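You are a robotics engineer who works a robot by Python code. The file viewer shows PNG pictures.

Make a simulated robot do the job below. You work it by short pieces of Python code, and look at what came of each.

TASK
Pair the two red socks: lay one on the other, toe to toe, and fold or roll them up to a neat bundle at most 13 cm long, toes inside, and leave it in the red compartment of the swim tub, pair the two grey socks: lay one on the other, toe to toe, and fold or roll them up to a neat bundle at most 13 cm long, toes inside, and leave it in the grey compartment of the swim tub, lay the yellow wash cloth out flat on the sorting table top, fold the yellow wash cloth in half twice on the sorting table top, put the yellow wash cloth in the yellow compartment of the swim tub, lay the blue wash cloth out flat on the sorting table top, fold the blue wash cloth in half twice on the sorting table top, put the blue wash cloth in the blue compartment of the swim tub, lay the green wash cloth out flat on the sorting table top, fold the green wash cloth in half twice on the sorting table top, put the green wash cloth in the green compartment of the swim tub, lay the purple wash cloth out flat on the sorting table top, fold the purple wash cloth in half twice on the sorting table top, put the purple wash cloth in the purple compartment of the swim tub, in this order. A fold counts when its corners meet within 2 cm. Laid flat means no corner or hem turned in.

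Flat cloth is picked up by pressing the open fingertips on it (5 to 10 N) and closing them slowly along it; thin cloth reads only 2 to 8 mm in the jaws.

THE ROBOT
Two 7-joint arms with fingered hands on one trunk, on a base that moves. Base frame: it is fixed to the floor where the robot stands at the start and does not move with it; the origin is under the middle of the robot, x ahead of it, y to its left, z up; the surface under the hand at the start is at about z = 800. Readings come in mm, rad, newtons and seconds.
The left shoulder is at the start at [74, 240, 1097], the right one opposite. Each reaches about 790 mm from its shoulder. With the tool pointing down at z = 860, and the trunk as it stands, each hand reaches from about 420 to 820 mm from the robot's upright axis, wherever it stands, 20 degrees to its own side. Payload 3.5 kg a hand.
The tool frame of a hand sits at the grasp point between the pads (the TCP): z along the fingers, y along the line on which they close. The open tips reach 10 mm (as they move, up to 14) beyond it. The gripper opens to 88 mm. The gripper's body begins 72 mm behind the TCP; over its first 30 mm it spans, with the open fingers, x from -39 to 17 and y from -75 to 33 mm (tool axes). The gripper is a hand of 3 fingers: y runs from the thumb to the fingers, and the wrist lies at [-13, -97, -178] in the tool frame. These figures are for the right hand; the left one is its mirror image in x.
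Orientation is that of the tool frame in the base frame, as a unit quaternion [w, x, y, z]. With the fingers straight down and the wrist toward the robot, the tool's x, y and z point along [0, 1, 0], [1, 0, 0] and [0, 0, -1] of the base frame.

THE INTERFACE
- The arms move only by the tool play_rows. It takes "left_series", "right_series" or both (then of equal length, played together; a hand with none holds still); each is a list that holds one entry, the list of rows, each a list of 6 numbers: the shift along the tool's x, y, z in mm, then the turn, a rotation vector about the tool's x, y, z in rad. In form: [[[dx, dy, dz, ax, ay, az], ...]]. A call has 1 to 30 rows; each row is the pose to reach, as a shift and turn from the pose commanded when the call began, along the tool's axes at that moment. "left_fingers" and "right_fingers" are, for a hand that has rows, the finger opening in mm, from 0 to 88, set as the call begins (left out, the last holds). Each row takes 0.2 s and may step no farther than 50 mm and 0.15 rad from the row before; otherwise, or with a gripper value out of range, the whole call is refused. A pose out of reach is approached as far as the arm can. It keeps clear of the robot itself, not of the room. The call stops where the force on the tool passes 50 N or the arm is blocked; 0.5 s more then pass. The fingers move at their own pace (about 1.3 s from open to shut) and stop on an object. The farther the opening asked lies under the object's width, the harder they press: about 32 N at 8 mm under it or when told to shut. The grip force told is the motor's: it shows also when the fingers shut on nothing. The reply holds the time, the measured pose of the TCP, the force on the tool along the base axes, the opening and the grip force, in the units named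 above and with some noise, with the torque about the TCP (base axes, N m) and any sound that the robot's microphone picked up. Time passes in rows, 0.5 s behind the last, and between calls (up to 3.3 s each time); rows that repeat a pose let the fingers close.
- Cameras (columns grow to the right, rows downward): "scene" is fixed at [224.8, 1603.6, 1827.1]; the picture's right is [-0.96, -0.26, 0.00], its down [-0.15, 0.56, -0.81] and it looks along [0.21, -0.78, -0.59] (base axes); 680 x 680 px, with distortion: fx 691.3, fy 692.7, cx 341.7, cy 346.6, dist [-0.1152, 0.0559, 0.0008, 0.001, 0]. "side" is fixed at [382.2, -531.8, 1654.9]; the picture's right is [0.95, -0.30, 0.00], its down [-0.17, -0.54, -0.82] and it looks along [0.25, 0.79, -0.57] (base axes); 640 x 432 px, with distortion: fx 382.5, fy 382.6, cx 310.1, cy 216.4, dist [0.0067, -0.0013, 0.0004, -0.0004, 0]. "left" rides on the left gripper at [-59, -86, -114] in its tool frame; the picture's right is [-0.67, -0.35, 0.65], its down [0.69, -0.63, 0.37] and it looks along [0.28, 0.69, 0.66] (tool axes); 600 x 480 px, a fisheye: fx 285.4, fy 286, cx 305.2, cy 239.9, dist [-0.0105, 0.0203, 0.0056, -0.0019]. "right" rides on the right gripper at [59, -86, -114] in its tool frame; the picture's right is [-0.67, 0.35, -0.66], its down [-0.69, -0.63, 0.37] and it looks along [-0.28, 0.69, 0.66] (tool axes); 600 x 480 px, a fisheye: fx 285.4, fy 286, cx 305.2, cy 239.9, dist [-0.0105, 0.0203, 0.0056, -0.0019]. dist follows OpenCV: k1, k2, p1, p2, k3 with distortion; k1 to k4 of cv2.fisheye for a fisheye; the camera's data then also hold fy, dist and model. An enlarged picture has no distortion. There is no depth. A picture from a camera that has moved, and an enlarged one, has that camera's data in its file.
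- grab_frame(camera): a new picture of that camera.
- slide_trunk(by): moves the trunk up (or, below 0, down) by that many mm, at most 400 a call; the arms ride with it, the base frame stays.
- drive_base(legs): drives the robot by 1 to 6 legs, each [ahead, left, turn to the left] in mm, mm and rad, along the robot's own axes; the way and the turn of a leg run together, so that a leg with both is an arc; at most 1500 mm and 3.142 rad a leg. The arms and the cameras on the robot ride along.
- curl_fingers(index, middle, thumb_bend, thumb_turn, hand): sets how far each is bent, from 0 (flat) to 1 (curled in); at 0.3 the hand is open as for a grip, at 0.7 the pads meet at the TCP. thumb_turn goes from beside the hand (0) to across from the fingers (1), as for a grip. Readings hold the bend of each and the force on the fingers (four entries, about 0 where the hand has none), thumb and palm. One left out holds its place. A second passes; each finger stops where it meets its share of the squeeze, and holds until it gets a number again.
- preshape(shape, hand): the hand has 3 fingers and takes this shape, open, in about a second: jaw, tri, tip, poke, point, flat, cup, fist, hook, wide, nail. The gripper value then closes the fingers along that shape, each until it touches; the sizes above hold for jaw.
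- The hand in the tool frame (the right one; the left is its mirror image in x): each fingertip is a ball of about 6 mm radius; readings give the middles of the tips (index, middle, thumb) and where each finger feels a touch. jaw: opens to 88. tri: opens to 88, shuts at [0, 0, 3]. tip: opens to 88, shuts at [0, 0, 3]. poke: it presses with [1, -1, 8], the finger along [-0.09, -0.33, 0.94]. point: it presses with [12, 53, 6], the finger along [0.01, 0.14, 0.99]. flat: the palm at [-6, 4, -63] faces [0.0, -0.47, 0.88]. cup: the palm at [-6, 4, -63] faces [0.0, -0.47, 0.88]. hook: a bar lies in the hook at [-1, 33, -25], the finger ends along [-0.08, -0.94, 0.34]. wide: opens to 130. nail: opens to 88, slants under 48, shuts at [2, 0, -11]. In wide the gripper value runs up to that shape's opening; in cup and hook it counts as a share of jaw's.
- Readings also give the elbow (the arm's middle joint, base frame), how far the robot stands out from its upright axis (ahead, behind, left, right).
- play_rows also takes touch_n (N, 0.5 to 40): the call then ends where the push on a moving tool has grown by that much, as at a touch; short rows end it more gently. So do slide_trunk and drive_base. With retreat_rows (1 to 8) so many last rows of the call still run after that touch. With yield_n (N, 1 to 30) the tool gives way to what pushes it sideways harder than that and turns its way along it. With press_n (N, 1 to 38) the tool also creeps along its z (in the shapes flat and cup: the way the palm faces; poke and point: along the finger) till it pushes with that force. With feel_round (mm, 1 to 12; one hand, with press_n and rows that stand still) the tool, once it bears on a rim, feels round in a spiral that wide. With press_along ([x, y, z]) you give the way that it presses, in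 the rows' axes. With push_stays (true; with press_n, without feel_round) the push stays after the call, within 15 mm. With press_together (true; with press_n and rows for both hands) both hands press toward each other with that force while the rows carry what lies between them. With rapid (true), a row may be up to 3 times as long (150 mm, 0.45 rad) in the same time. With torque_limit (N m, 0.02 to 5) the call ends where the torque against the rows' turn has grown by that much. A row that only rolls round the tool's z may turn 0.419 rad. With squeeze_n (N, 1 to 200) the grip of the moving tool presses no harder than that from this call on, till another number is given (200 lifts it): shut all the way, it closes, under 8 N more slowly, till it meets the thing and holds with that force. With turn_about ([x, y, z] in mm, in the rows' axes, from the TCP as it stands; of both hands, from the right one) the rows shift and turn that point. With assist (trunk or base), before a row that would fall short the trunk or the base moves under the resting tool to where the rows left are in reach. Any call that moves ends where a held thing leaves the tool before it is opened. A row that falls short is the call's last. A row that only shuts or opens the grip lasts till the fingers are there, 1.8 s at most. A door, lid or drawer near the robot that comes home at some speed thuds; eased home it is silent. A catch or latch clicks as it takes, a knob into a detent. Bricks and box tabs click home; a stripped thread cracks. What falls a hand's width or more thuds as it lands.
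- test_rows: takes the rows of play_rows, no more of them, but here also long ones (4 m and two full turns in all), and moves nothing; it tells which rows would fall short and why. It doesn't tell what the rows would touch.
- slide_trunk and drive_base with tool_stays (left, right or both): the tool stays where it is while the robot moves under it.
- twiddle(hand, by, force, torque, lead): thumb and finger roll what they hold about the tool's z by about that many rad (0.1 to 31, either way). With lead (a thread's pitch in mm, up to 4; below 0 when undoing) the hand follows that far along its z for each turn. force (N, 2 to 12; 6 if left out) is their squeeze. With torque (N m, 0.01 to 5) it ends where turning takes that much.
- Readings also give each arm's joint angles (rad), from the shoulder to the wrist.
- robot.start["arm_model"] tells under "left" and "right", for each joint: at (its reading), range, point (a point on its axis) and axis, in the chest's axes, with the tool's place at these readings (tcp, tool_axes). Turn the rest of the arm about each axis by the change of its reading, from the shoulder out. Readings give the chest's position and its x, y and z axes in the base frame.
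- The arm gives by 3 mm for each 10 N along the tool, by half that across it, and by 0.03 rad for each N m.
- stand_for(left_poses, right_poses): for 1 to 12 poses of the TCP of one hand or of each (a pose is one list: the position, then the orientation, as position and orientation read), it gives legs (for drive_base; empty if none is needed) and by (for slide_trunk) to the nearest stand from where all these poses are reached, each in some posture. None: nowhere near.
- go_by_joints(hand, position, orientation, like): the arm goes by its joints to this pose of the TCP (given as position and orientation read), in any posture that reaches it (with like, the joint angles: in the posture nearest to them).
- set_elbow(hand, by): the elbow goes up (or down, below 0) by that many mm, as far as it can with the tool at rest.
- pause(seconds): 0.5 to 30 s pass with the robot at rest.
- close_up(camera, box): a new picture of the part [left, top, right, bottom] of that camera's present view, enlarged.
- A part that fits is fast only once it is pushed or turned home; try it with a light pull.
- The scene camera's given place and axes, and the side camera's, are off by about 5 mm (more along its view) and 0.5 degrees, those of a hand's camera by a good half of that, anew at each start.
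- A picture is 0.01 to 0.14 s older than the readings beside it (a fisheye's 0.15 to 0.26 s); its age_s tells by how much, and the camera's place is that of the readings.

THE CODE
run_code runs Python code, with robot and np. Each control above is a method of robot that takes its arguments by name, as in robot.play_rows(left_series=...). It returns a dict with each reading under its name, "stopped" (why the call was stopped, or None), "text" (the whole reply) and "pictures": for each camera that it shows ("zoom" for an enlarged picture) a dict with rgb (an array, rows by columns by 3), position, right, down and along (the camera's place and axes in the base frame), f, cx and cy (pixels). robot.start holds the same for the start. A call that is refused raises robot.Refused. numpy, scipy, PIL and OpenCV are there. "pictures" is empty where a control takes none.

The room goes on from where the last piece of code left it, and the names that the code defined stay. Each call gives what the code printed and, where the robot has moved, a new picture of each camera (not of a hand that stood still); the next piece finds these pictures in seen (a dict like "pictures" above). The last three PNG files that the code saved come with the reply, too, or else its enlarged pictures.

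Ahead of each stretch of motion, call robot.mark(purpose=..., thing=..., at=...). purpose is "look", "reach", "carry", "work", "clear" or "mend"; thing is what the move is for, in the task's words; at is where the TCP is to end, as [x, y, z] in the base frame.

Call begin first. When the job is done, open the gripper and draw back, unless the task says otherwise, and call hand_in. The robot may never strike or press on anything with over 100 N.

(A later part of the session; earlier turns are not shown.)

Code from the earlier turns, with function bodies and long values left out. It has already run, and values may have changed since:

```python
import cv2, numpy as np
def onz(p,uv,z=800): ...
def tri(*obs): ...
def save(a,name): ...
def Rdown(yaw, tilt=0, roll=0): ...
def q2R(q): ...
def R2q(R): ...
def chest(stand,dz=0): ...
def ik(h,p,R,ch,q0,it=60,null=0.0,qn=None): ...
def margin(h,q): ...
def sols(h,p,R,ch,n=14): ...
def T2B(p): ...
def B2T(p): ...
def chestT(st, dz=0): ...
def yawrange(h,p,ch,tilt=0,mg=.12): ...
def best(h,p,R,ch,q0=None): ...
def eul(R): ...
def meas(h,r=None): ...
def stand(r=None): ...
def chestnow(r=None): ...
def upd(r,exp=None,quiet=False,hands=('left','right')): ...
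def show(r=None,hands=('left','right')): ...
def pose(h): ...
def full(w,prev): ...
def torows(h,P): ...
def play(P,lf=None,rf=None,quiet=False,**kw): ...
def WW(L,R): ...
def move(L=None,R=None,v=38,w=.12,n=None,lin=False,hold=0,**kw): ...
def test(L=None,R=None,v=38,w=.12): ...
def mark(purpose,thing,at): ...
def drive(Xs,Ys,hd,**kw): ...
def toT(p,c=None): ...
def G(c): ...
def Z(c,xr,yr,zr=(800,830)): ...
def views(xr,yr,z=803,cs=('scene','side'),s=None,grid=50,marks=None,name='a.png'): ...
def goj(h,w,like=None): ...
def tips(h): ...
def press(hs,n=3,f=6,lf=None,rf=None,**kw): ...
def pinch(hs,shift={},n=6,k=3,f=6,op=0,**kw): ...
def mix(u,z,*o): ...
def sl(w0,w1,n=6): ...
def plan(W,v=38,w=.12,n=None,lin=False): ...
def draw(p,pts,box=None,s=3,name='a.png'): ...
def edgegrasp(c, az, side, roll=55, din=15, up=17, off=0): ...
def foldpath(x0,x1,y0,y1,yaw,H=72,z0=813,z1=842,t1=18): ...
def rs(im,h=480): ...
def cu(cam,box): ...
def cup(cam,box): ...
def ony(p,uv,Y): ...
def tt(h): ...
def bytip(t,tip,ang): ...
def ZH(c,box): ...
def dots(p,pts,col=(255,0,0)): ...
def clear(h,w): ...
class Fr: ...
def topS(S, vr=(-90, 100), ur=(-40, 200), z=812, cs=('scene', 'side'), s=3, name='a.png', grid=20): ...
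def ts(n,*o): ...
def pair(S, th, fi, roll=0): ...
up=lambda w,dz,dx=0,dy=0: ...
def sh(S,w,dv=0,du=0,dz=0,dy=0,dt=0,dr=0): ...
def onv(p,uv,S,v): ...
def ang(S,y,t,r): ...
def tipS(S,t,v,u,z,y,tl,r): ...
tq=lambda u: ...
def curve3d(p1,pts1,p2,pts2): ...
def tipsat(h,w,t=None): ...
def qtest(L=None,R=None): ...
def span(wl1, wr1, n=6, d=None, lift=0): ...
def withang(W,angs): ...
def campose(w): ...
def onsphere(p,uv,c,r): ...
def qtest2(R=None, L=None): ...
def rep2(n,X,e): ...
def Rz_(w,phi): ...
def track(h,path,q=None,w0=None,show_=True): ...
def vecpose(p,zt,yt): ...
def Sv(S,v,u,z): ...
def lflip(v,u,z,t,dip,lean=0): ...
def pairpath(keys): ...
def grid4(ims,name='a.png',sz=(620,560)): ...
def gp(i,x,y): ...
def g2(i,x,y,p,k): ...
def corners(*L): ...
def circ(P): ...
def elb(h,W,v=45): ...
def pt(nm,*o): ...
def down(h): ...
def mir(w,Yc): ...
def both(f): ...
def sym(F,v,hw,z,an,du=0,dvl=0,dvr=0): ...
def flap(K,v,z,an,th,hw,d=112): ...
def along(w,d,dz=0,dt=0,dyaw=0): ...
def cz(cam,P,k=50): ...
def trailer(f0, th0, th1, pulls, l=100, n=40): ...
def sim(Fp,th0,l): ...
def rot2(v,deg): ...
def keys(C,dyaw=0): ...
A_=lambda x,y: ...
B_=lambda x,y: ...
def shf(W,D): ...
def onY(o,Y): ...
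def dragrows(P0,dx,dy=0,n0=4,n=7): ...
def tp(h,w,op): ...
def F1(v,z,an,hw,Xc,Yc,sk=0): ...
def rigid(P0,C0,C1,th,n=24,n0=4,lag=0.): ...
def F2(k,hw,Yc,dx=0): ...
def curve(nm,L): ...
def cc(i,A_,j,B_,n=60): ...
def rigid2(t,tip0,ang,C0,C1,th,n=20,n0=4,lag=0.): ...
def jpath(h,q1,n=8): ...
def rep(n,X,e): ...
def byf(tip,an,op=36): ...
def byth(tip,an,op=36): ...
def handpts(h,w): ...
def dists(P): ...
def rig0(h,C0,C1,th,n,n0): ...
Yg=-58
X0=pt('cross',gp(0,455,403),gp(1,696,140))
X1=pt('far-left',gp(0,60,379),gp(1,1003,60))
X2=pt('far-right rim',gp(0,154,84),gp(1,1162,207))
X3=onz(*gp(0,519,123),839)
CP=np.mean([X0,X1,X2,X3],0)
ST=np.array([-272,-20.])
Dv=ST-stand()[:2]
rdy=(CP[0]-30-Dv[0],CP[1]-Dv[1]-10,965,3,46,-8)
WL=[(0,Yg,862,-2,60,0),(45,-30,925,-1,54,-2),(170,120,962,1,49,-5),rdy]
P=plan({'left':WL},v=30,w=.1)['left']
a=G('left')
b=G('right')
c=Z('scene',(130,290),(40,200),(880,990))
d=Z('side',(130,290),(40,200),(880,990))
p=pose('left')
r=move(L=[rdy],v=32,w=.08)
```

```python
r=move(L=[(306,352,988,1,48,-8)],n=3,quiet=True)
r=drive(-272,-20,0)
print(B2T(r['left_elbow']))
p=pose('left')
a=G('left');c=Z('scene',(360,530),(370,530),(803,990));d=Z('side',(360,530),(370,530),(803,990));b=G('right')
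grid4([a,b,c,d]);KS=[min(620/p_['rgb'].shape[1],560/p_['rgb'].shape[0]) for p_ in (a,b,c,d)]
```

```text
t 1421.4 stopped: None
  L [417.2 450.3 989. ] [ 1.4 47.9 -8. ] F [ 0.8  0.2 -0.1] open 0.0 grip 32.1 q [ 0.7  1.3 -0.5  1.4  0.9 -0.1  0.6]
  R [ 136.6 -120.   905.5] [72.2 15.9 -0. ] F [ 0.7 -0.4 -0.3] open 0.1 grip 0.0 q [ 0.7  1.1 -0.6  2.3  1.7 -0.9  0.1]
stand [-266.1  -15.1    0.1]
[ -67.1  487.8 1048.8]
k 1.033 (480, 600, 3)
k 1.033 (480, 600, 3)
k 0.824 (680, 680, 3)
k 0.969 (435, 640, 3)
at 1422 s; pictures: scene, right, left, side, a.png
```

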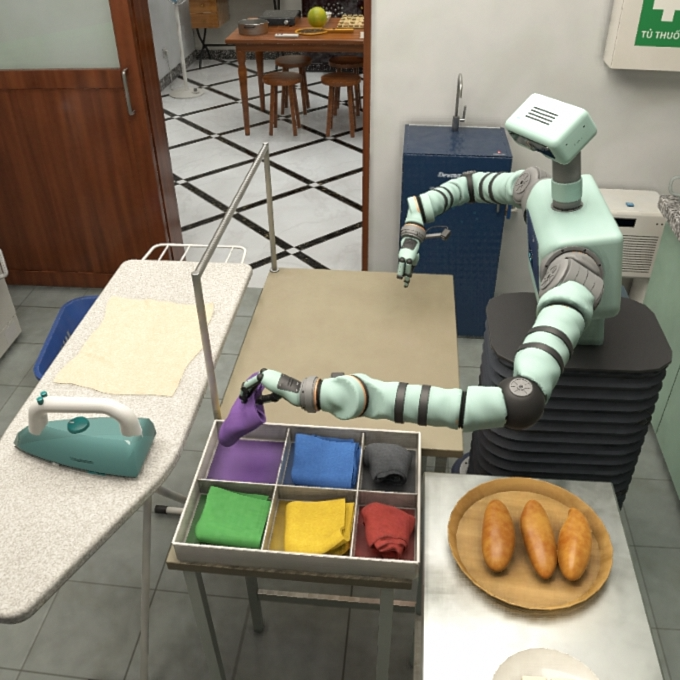

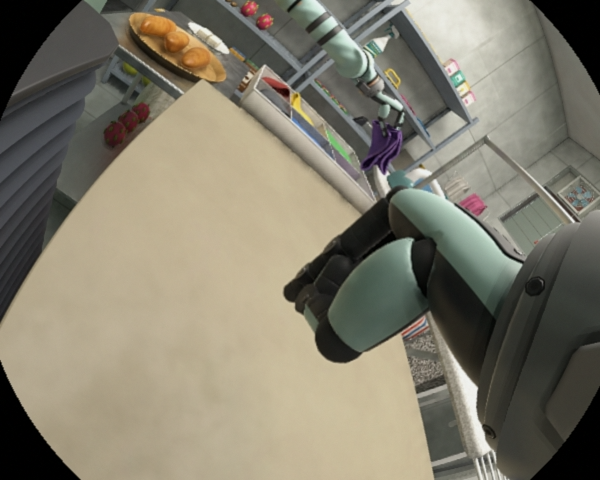

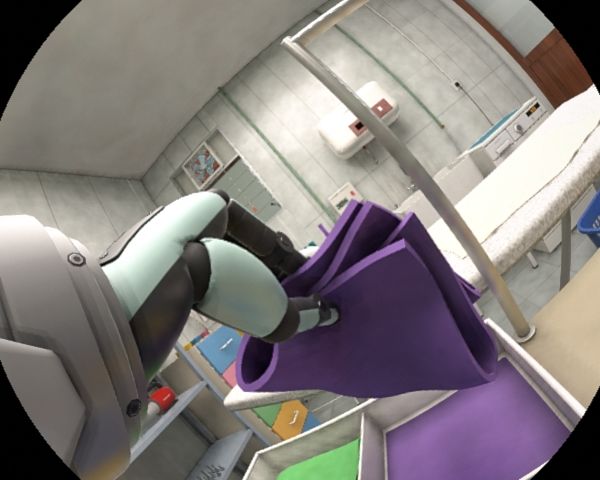

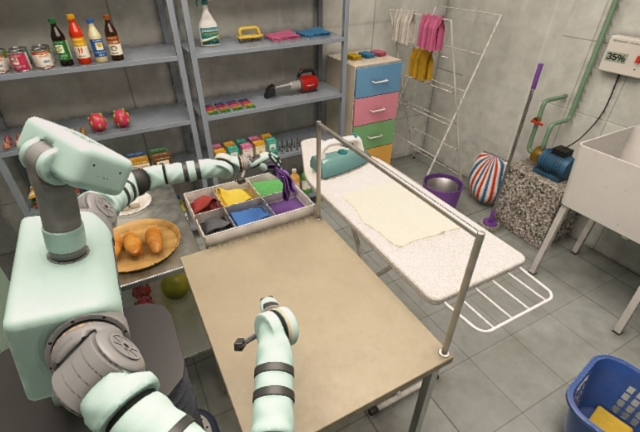

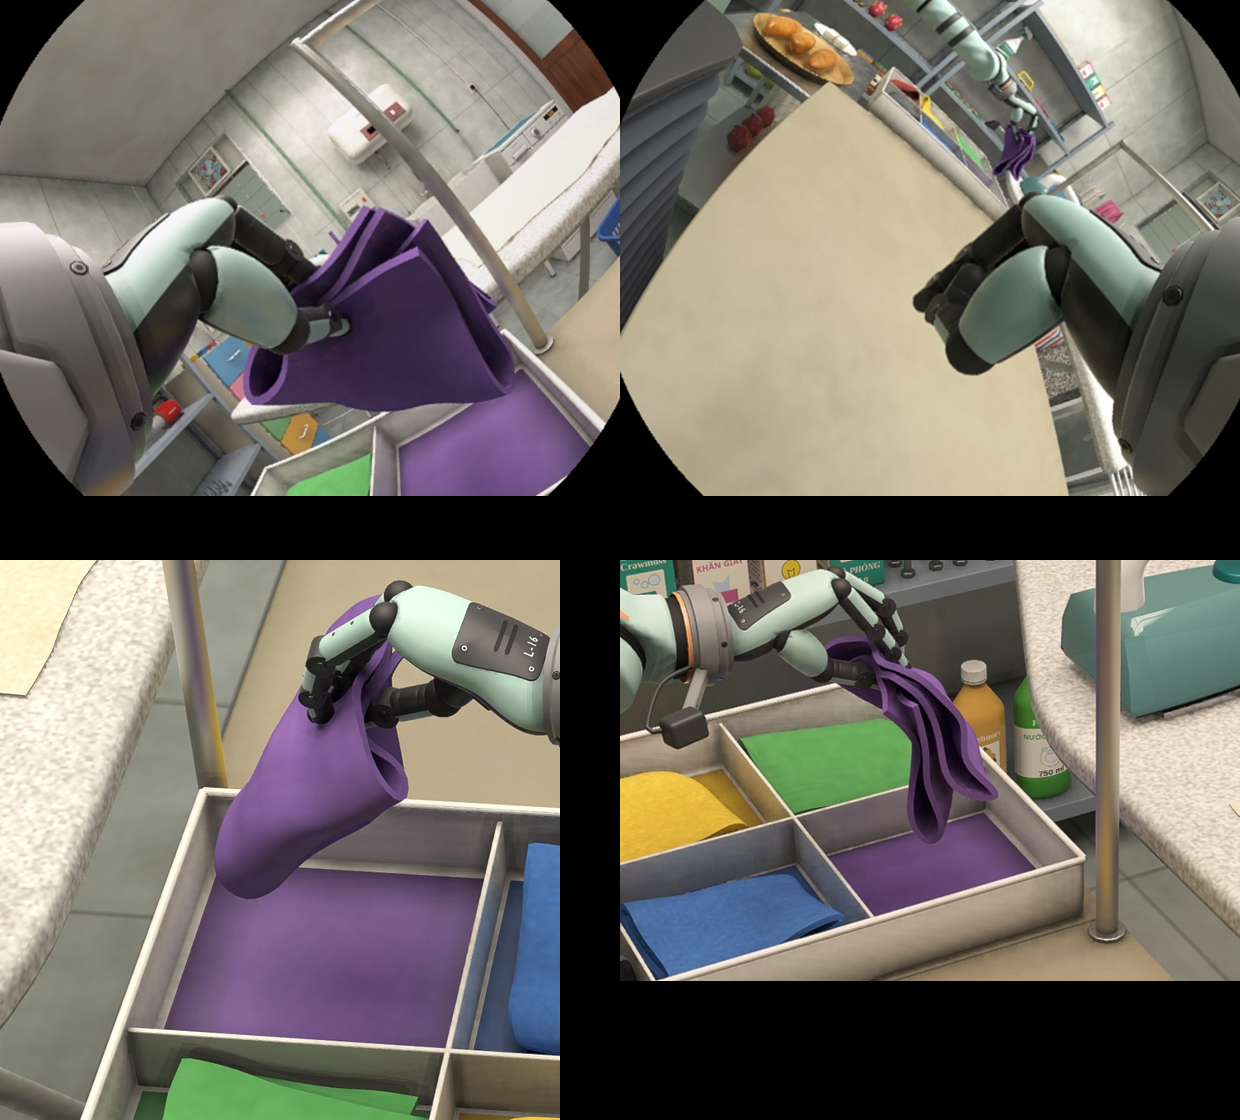

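```python
for nm,o in (('base far-right',(gp(3,928,842),gp(0,512,392))),('flap far-right',(gp(3,997,797),gp(0,497,305))),('near-left',(gp(2,407,793),gp(0,247,398),gp(3,827,670))),('far-left',(gp(2,255,897),gp(0,385,410)))):print(nm,tri(*o)[0].round(),(tri(*o)[0]-p[:3]).round(),tri(*o)[1])
Ys=462
WS=[(448,Ys,955,1,52,-10),(462,Ys,926,1,52,-12),(488,Ys,920,1,52,-12),(480,Ys,908,1,52,-11),(455,Ys-1,892,0,50,-9),(430,Ys-3,868,0,43,-6),(415,Ys-6,846,0,34,-3),(414,Ys-7,838,0,31,-1)]
print(qtest2(L=WS));elb('left',WS)
for w in WS:print(clear('left',w)[1].round(),clear('left',w)[5].round())
```

```text
base far-right [414. 398. 875.] [  -3.  -52. -114.] [0.3, 0.3]
flap far-right [455. 373. 911.] [ 38. -77. -78.] [1.9, 1.9]
near-left [381. 497. 974.] [-36.  47. -15.] [2.3, 6.1, 6.9]
far-left [461. 484. 887.] [  44.   33. -102.] [0.1, 0.1]
every row is in reach
left elbow lowest [ -30.  455. 1015.    0.] end [ -32.  464. 1034.    0.] maxerr 0.0 q [ 0.8  1.2 -0.9  1.1  0.7 -0.1  0.8]
[350. 511. 935.] [299. 421. 963.]
[366. 513. 905.] [312. 425. 934.]
[392. 513. 899.] [338. 425. 928.]
[383. 512. 888.] [331. 423. 916.]
[357. 511. 876.] [306. 421. 904.]
[329. 505. 866.] [286. 412. 897.]
[314. 499. 862.] [278. 403. 895.]
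[313. 495. 860.] [281. 398. 892.]
at 1422 s; pictures: scene, side
```

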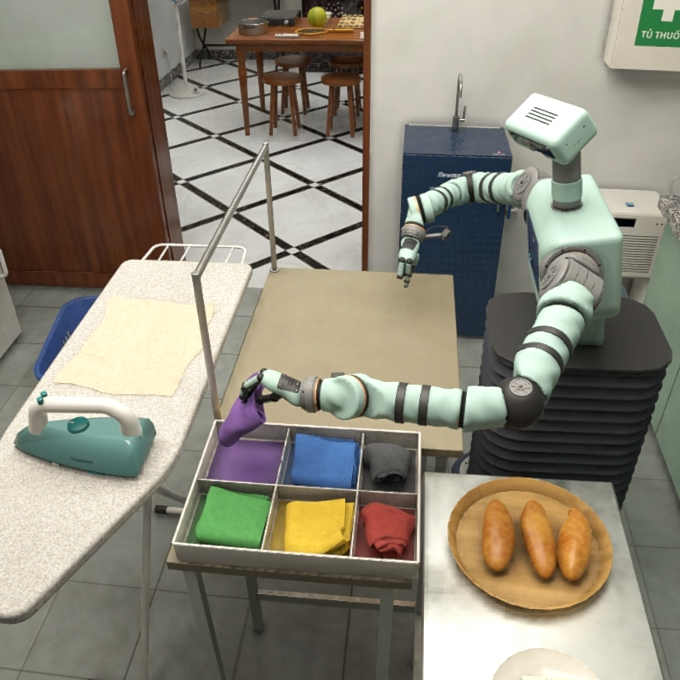

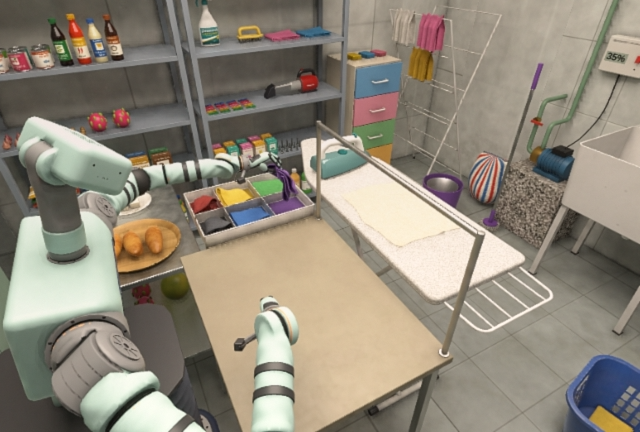

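```python
Ys=463
WS=[(446,Ys,955,1,52,-5),(463,Ys,928,1,54,-4),(488,Ys,919,1,55,-4)]
r=move(L=WS,v=14,w=.06,hold=1)
p=pose('left')
a=G('left');c=Z('scene',(400,530),(370,530),(803,930));d=Z('side',(400,530),(370,530),(803,930));b=cz('left',(500,430,830),110)
grid4([a,b,c,d]);KS=[min(620/p_['rgb'].shape[1],560/p_['rgb'].shape[0]) for p_ in (a,b,c,d)]
```

```text
t 1423.8 stopped: None
  L [490.  462.5 919. ] [ 1.1 54.9 -4.2] F [-0.1 -0.3  0.3] open 0.0 grip 32.2 q [ 1.   1.  -0.7  0.7  0.6  0.4  0.5]
  > left joints allow a turn about the tool's z of: [0.349, -0.175]
k 1.033 (480, 600, 3)
k 0.933 (600, 600, 3)
k 0.824 (680, 680, 3)
k 0.969 (435, 640, 3)
at 1424 s; pictures: scene, left, side, a.png
```

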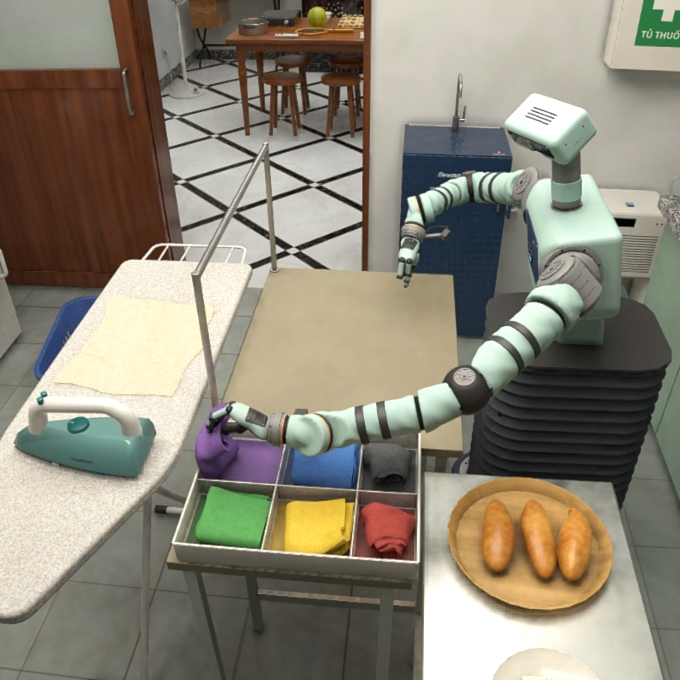

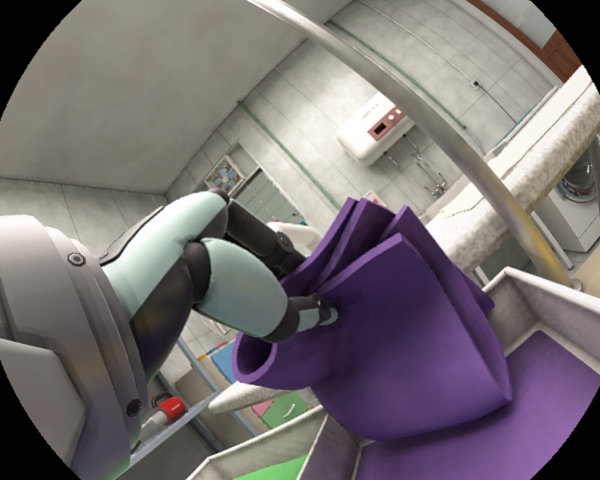

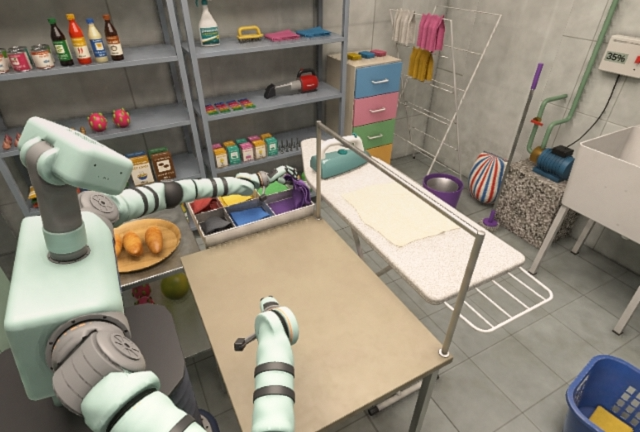

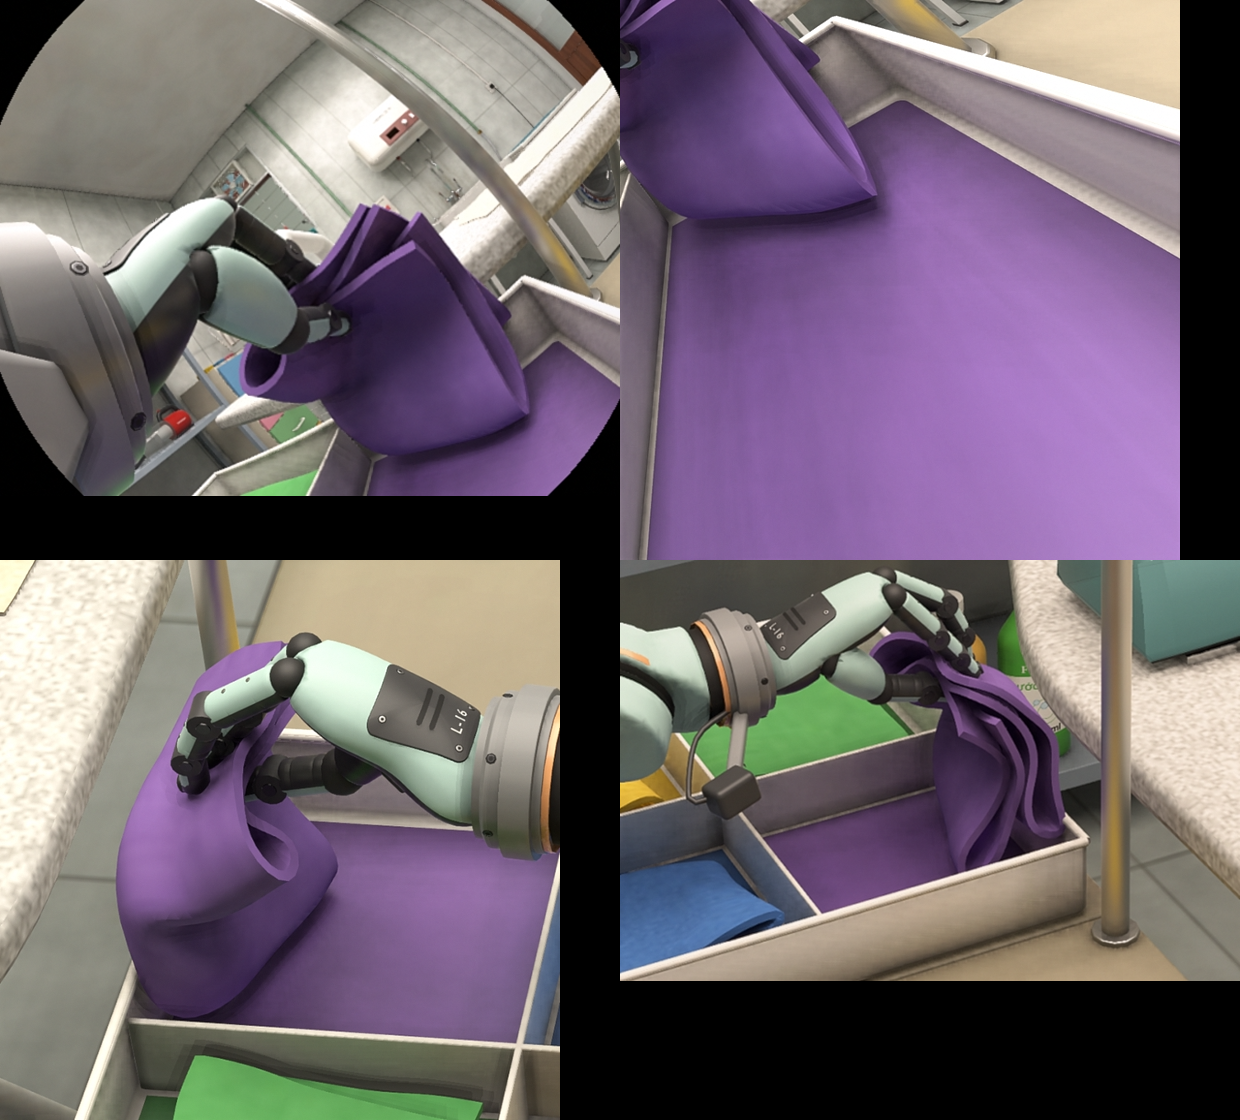

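```python
print(pose('left'), tips('left'))
import inspect
```

```text
[490.  462.5 919.    1.   55.   -4. ] [[493.3 456.9 918.6]
 [496.2 471.1 919.1]
 [484.6 460.3 906.1]]
at 1424 s; pictures: none, as the robot has not moved
```

```python
a=G('left');b=cz('left',(490,400,820),70);c=Z('scene',(400,540),(360,540),(800,930));d=Z('side',(400,540),(360,540),(800,930))
grid4([a,b,c,d]);KS=[min(620/p['rgb'].shape[1],560/p['rgb'].shape[0]) for p in (a,b,c,d)]
print(a['position'],c['position'],d['position'])
save(c['rgb'],'b.png');save(d['rgb'],'c.png')
```

```text
k 1.033 (480, 600, 3)
k 0.933 (600, 600, 3)
k 0.824 (680, 680, 3)
k 0.969 (435, 640, 3)
[342.4 409.5 917.1] [ 148.5 1409.2 1829.2] [ -51.3 -721.8 1653.1]
at 1424 s; pictures: a.png, b.png, c.png
```

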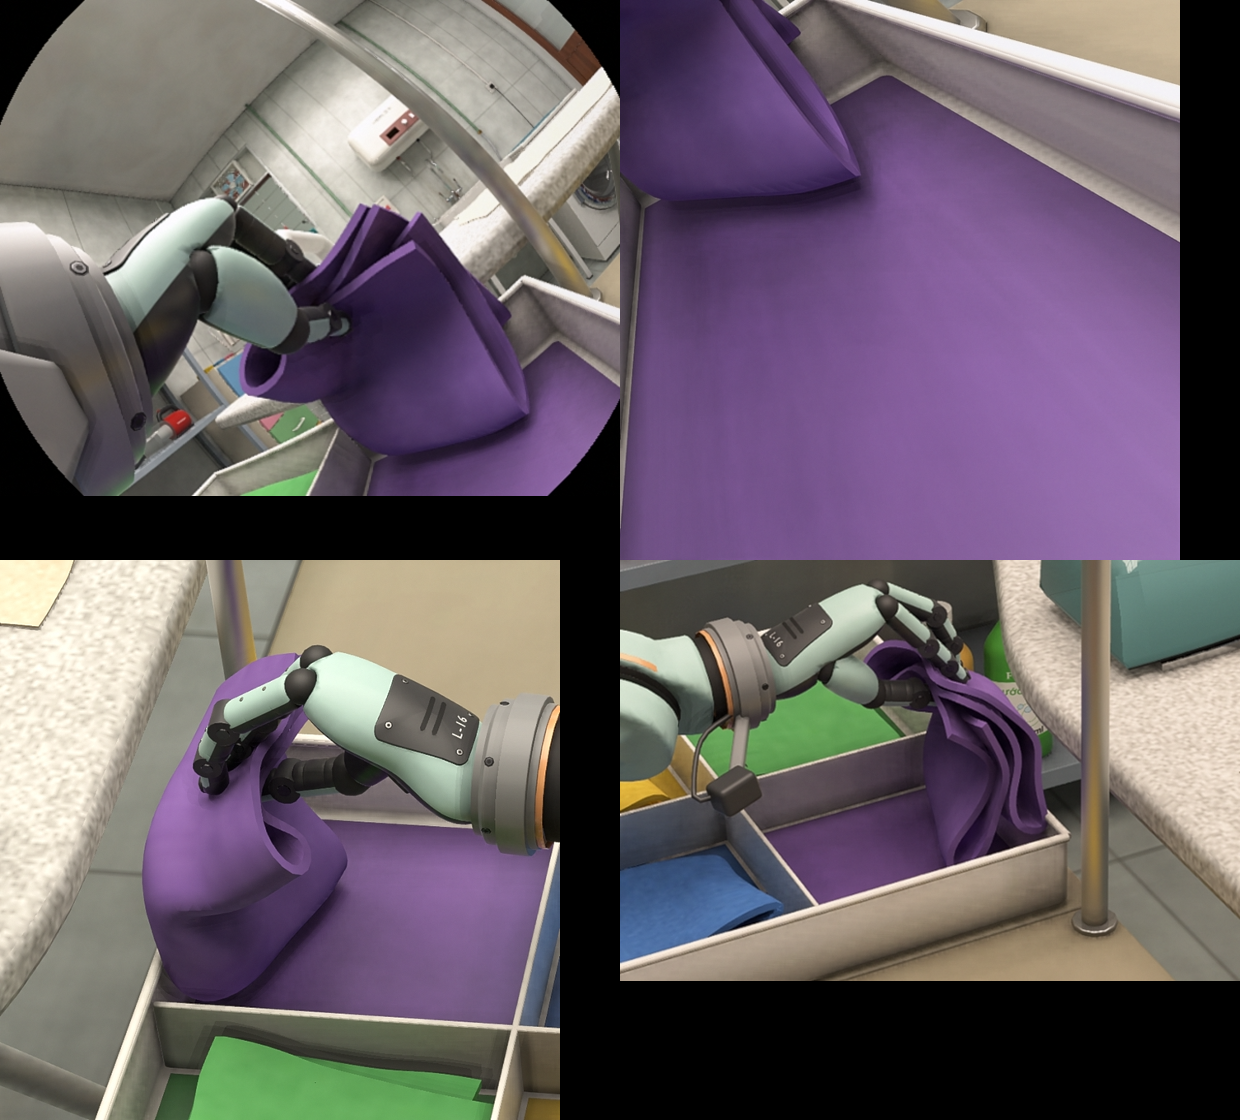

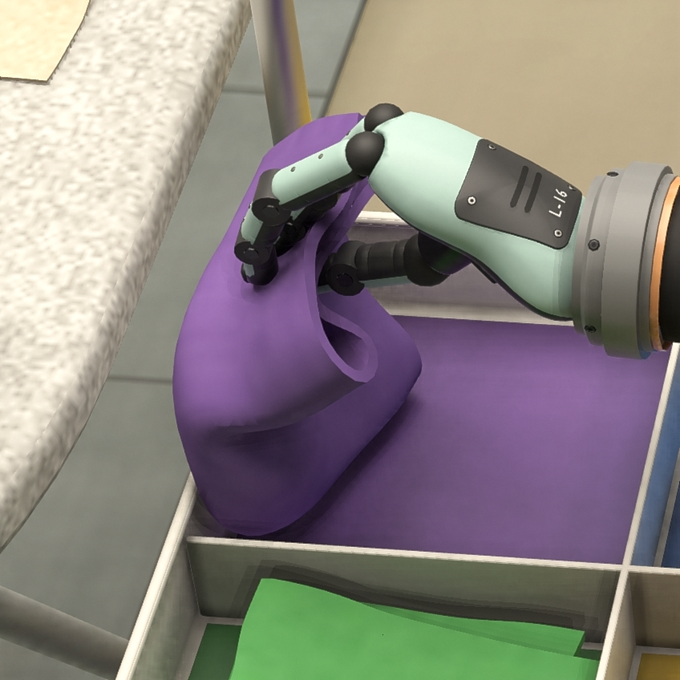

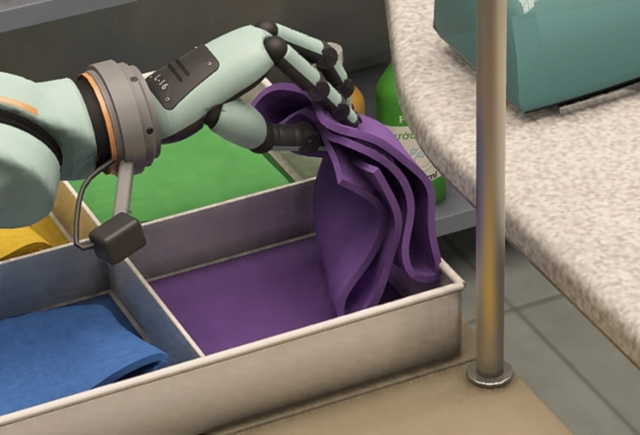

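```python
Pb=pt('baseFR',gp(1,860,175),gp(2,347,863))
Pb2=pt('baseFR2',gp(0,528,414),gp(2,347,863))
# flap far right corner
pt('flapFR',gp(0,510,316),gp(3,1042,832))
pt('farleft',gp(0,372,452),gp(2,205,998))
for nm,ua,ud in [('T-a',(407,243),(957,738)),('T-b',(415,213),(972,720)),('T-c',(377,205),(990,712)),('T-d',(360,205),(995,700))]:
    pt(nm,gp(0,*ua),gp(3,*ud))
print(onz(*gp(1,888,76),803))
```

```text
baseFR [463. 414. 813.] [0.6, 0.6]
baseFR2 [462. 414. 813.] [0.3, 0.3]
flapFR [514. 390. 839.] [0.4, 0.4]
farleft [501. 510. 821.] [1.5, 1.5]
T-a [467. 409. 912.] [3.9, 3.9]
T-b [474. 399. 922.] [0.0, 0.0]
T-c [485. 405. 931.] [8.4, 8.4]
T-d [489. 410. 936.] [10.0, 10.0]
[512.3 375.  803. ]
at 1424 s; pictures: none, as the robot has not moved
```

```python
for z in (780,820,860,900,940):
    s=np.array([onz(c,uv,z) for uv in [(245,20),(190,170),(130,320),(60,460)]]);t=np.array([onz(d,uv,z) for uv in [(388,40),(410,110),(470,175),(560,260),(620,315)]])
    print(z,s[:,:2].round().tolist(),t[:,:2].round().tolist())
print(qtest2(L=[(503,464,919,15,58,-4),(503,464,907,15,57,-4),(470,462,900,9,52,-4),(435,460,882,3,46,-4),(412,458,858,0,38,-3),(412,456,838,0,31,-1)]))
```

```text
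780 [[594.0, 182.0], [592.0, 279.0], [592.0, 367.0], [597.0, 443.0]] [[670.0, 769.0], [637.0, 670.0], [633.0, 573.0], [634.0, 454.0], [635.0, 383.0]]
820 [[577.0, 229.0], [575.0, 322.0], [575.0, 407.0], [580.0, 480.0]] [[637.0, 701.0], [606.0, 606.0], [601.0, 514.0], [602.0, 400.0], [604.0, 332.0]]
860 [[560.0, 276.0], [558.0, 365.0], [558.0, 447.0], [563.0, 517.0]] [[604.0, 633.0], [574.0, 542.0], [570.0, 454.0], [571.0, 346.0], [572.0, 281.0]]
900 [[543.0, 323.0], [541.0, 408.0], [541.0, 486.0], [546.0, 553.0]] [[571.0, 564.0], [543.0, 479.0], [539.0, 395.0], [540.0, 292.0], [541.0, 231.0]]
940 [[526.0, 369.0], [524.0, 451.0], [524.0, 526.0], [529.0, 590.0]] [[538.0, 496.0], [511.0, 415.0], [507.0, 336.0], [508.0, 238.0], [510.0, 180.0]]
every row is in reach
at 1424 s; pictures: scene, side
```

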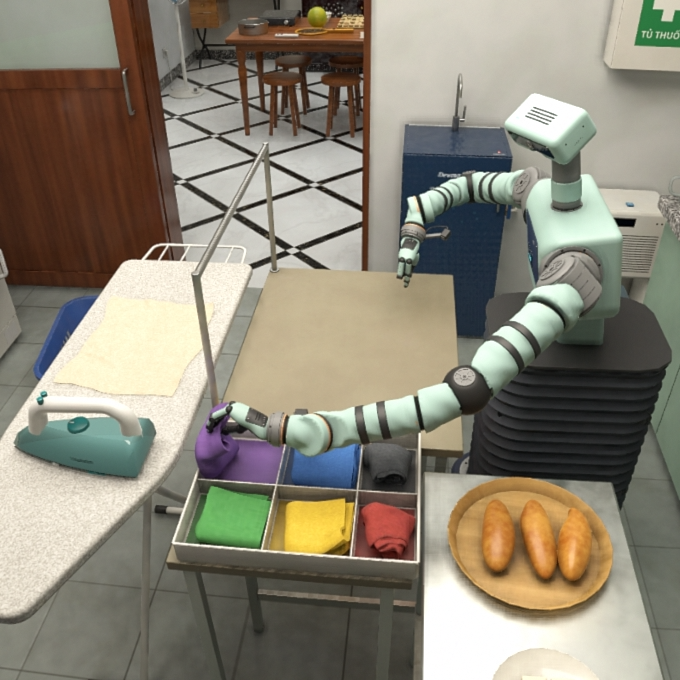

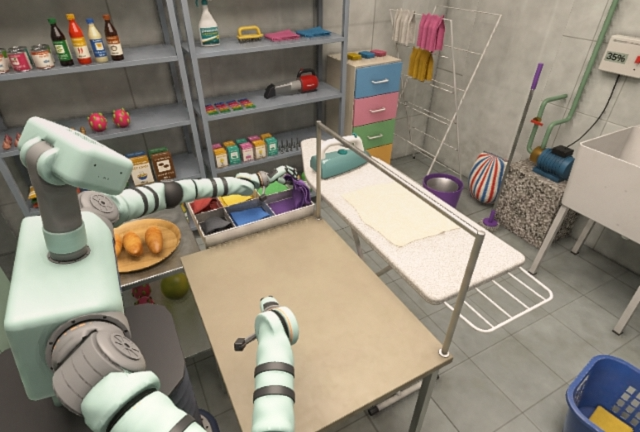

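```python
mark('carry','purple wash cloth',(412,456,838))
r=move(L=[(498,464,921,13,60,-4),(497,464,910,14,58,-4)],v=8,w=.07)
a=G('left');b=cz('left',(490,430,830),80);c=Z('scene',(400,540),(360,540),(800,930));d=Z('side',(400,540),(360,540),(800,930))
grid4([a,b,c,d]);KS=[min(620/p['rgb'].shape[1],560/p['rgb'].shape[0]) for p in (a,b,c,d)]
```

```text
t 1425.9 stopped: None
  L [495.1 465.  910.3] [13.6 58.1 -3.7] F [-0.3  0.7  0.5] open 0.0 grip 31.9 q [ 0.8  0.7 -0.   0.8  0.7  0.1 -0.1]
  > left joints allow a turn about the tool's z of: [0.698, -2.094]
k 1.033 (480, 600, 3)
k 0.933 (600, 600, 3)
k 0.824 (680, 680, 3)
k 0.969 (435, 640, 3)
at 1426 s; pictures: scene, left, side, a.png
```

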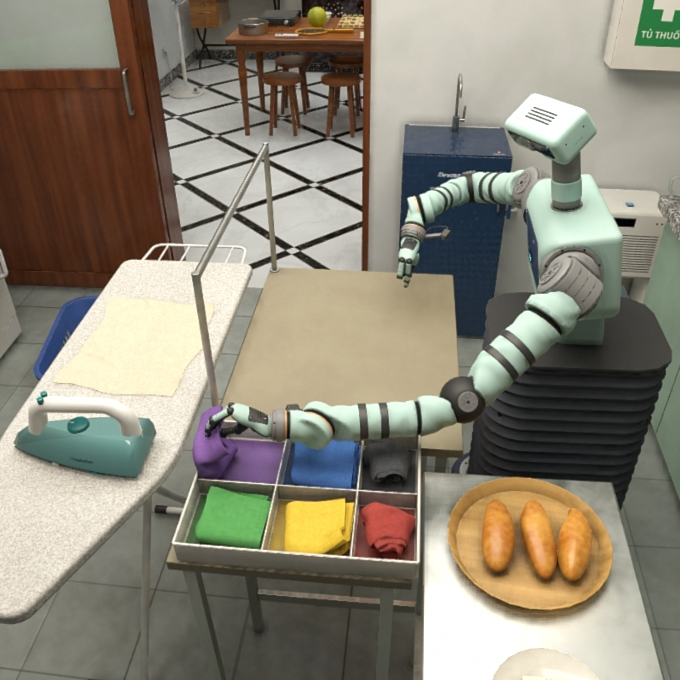

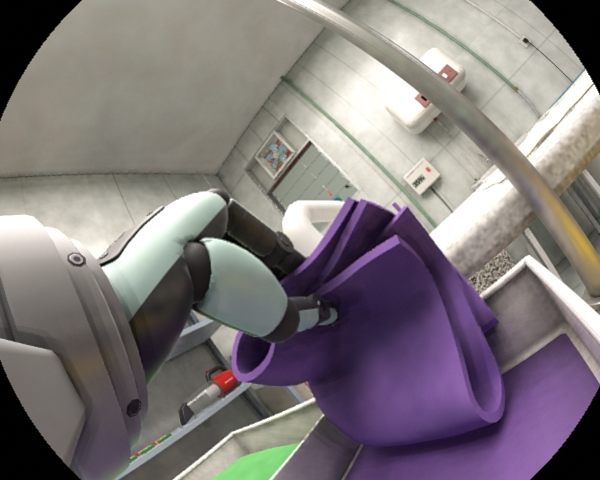

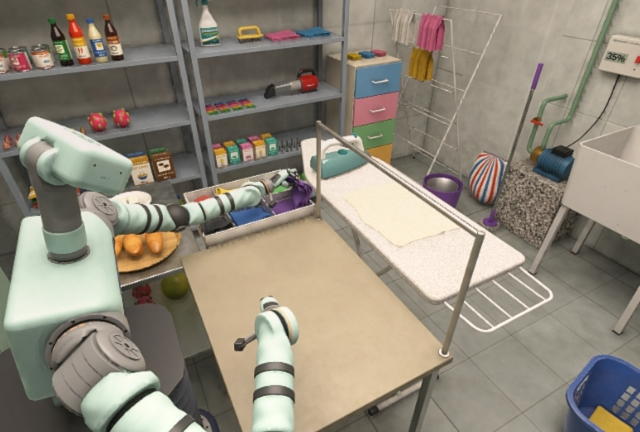

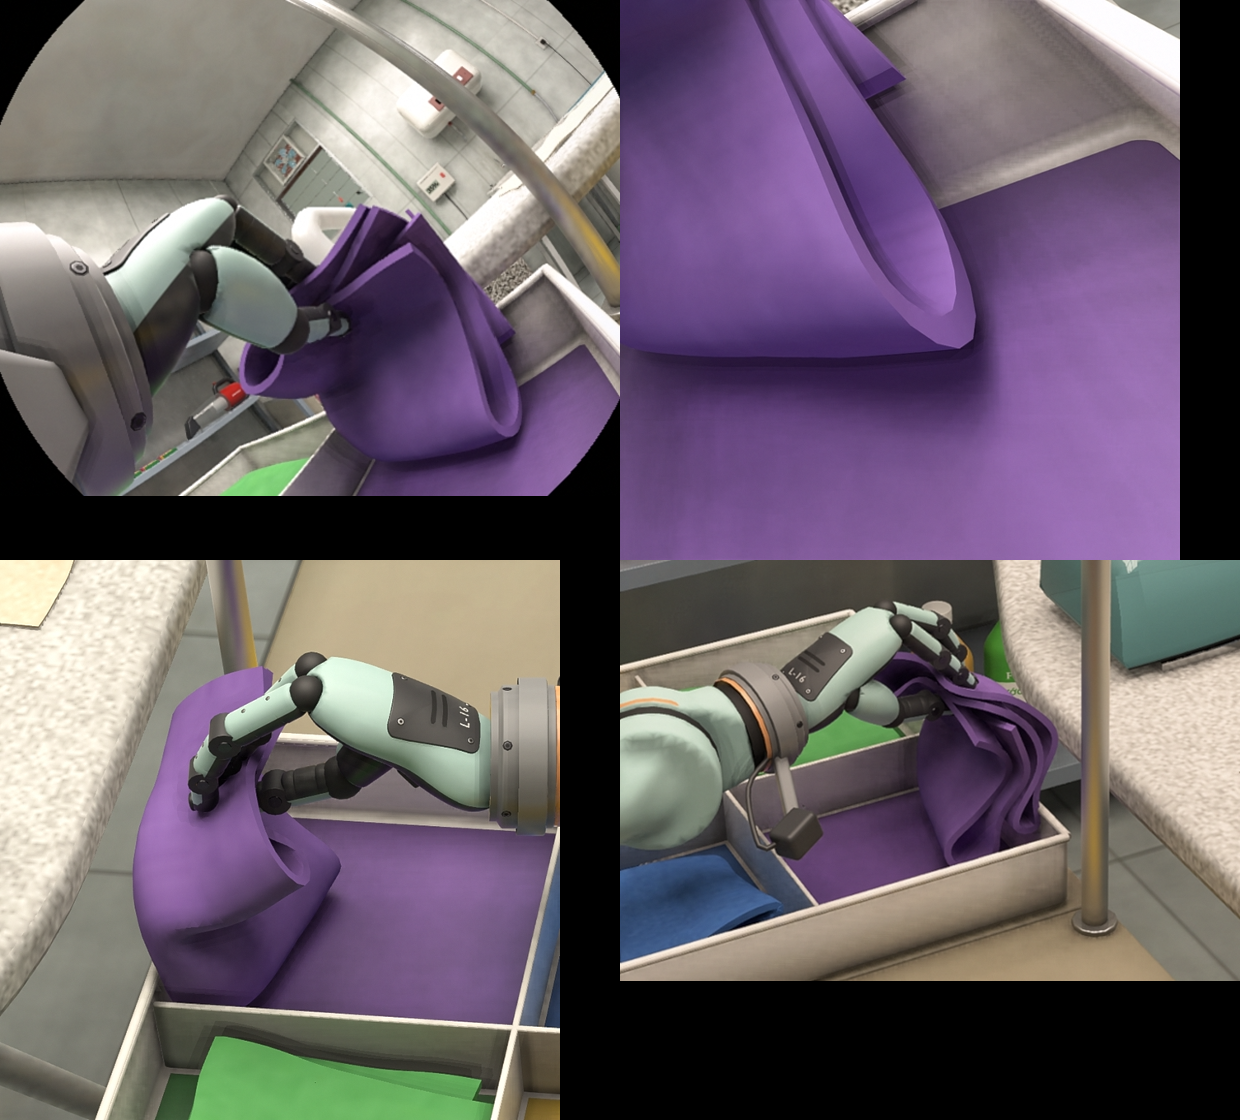

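```python
r=move(L=[(470,463,912,10,56,-4),(440,461,902,5,52,-4),(418,460,887,2,47,-3)],v=12,w=.07)
a=G('left');b=cz('left',(470,430,830),100);c=Z('scene',(380,540),(360,540),(800,910));d=Z('side',(380,540),(360,540),(800,910))
grid4([a,b,c,d]);KS=[min(620/p['rgb'].shape[1],560/p['rgb'].shape[0]) for p in (a,b,c,d)]
```

```text
t 1428.1 stopped: None
  L [418.5 460.1 887.9] [ 1.7 47.1 -2.5] F [-0.7 -0.3 -0.9] open 0.0 grip 31.9 q [ 0.6  1.  -0.3  1.2  0.9 -0.1  0.2]
  > left joints allow a turn about the tool's z of: [0.0, -3.142]
k 1.033 (480, 600, 3)
k 0.933 (600, 600, 3)
k 0.824 (680, 680, 3)
k 0.969 (435, 640, 3)
at 1428 s; pictures: scene, left, side, a.png
```

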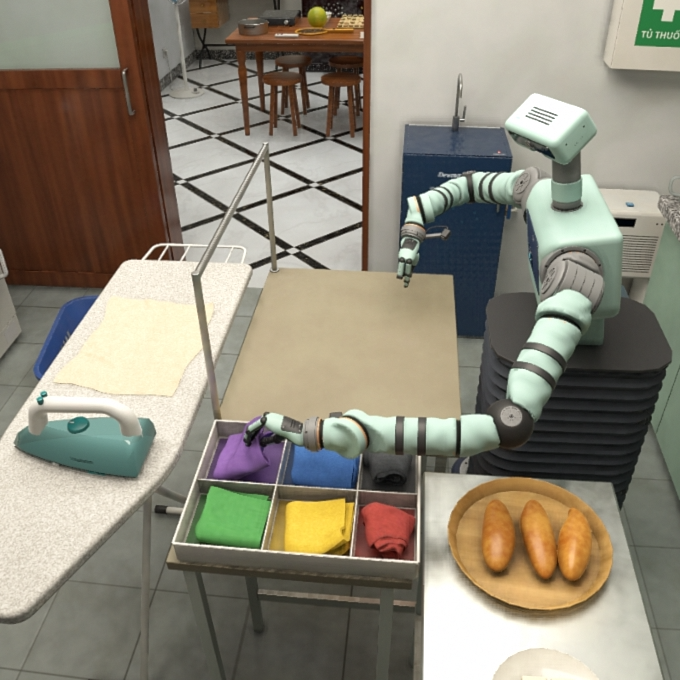

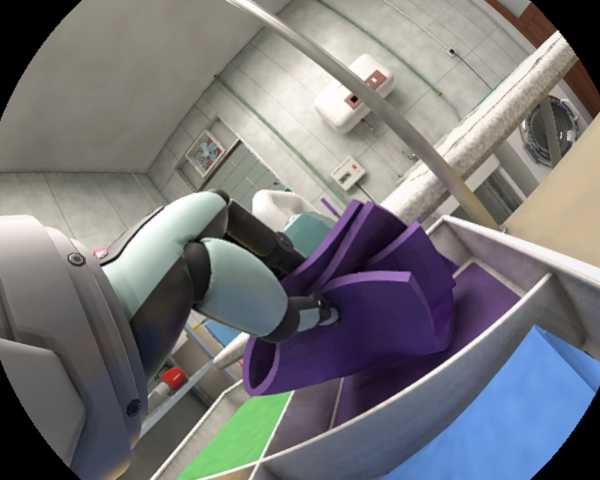

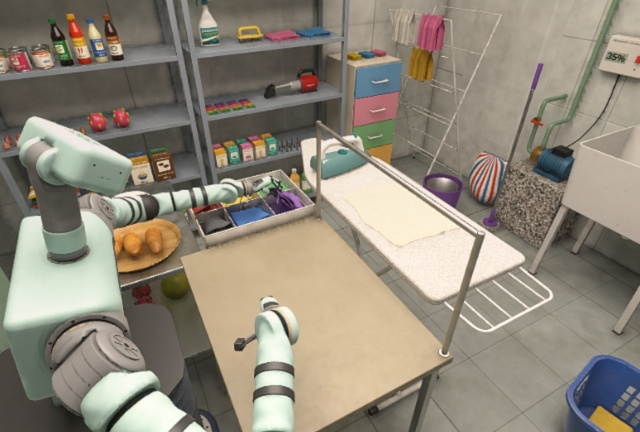

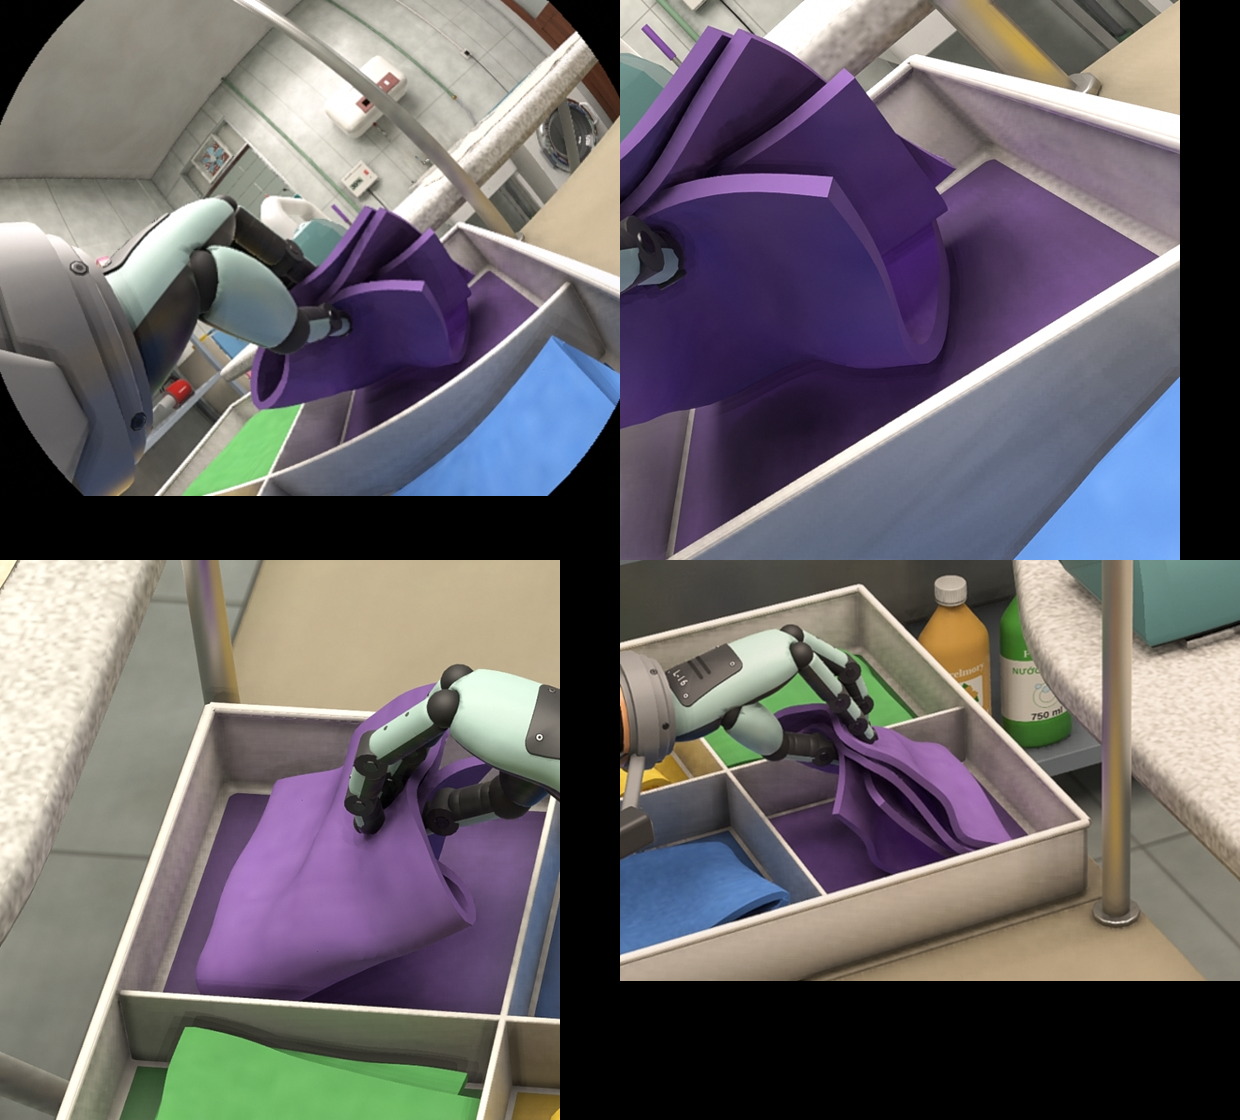

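```python
pt('flapFR',gp(1,951,168),gp(2,275,781))
print('baseFR',onz(*gp(1,946,208),812).round(),onz(*gp(1,946,208),808).round(),onz(*gp(1,946,208),818).round())
print('farleft',onz(*gp(2,197,985),812).round())
pt('T1',gp(1,832,177),gp(3,836,812));pt('T2',gp(1,850,70),gp(3,880,805));pt('T3',gp(1,742,30),gp(3,897,793));pt('T4',gp(1,712,27),gp(3,908,784))
pt('sag',gp(1,930,362),gp(3,880,872))
e=cz('left',(440,405,840),55);f=Z('side',(400,500),(390,440),(803,890))
save(e['rgb'],'b.png');save(f['rgb'],'c.png')
```

```text
flapFR [489. 387. 819.] [1.3, 1.3]
baseFR [480. 398. 812.] [489. 398. 808.] [466. 398. 818.]
farleft [497. 499. 812.]
T1 [384. 410. 871.] [0.2, 0.2]
T2 [404. 393. 880.] [0.9, 0.9]
T3 [413. 398. 893.] [10.9, 10.9]
T4 [421. 402. 897.] [13.0, 13.0]
sag [415. 425. 813.] [1.0, 1.0]
at 1428 s; pictures: b.png, c.png
```

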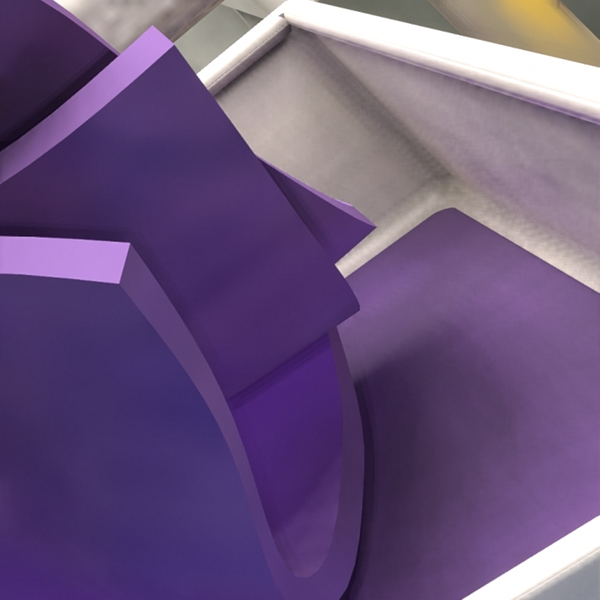

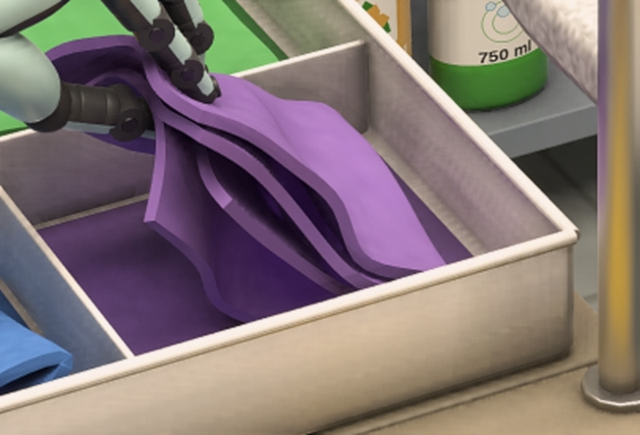

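```python
J=pt('thumb joint',gp(3,778,745),gp(2,510,795));P=pose('left');R_=Rdown(*P[3:]);Jt=R_.T@(J-P[:3]);print(Jt.round())
for w in [(405,458,866,4,42,-3),(410,457,850,6,36,-2),(420,457,840,8,32,-1),(425,457,836,8,30,-1)]:
    print(w,(np.array(w[:3])+Rdown(*w[3:])@Jt).round())
print(onz(*gp(2,505,1018),839),onz(*gp(2,548,810),839))
```

```text
thumb joint [370. 458. 892.] [0.8, 0.8]
[ -3. -29. -38.]
(405, 458, 866, 4, 42, -3) [358. 454. 875.]
(410, 457, 850, 6, 36, -2) [364. 451. 864.]
(420, 457, 840, 8, 32, -1) [376. 449. 857.]
(425, 457, 836, 8, 30, -1) [381. 449. 855.]
[362.1 528.2 839. ] [364.3 411.5 839. ]
at 1428 s; pictures: none, as the robot has not moved
```

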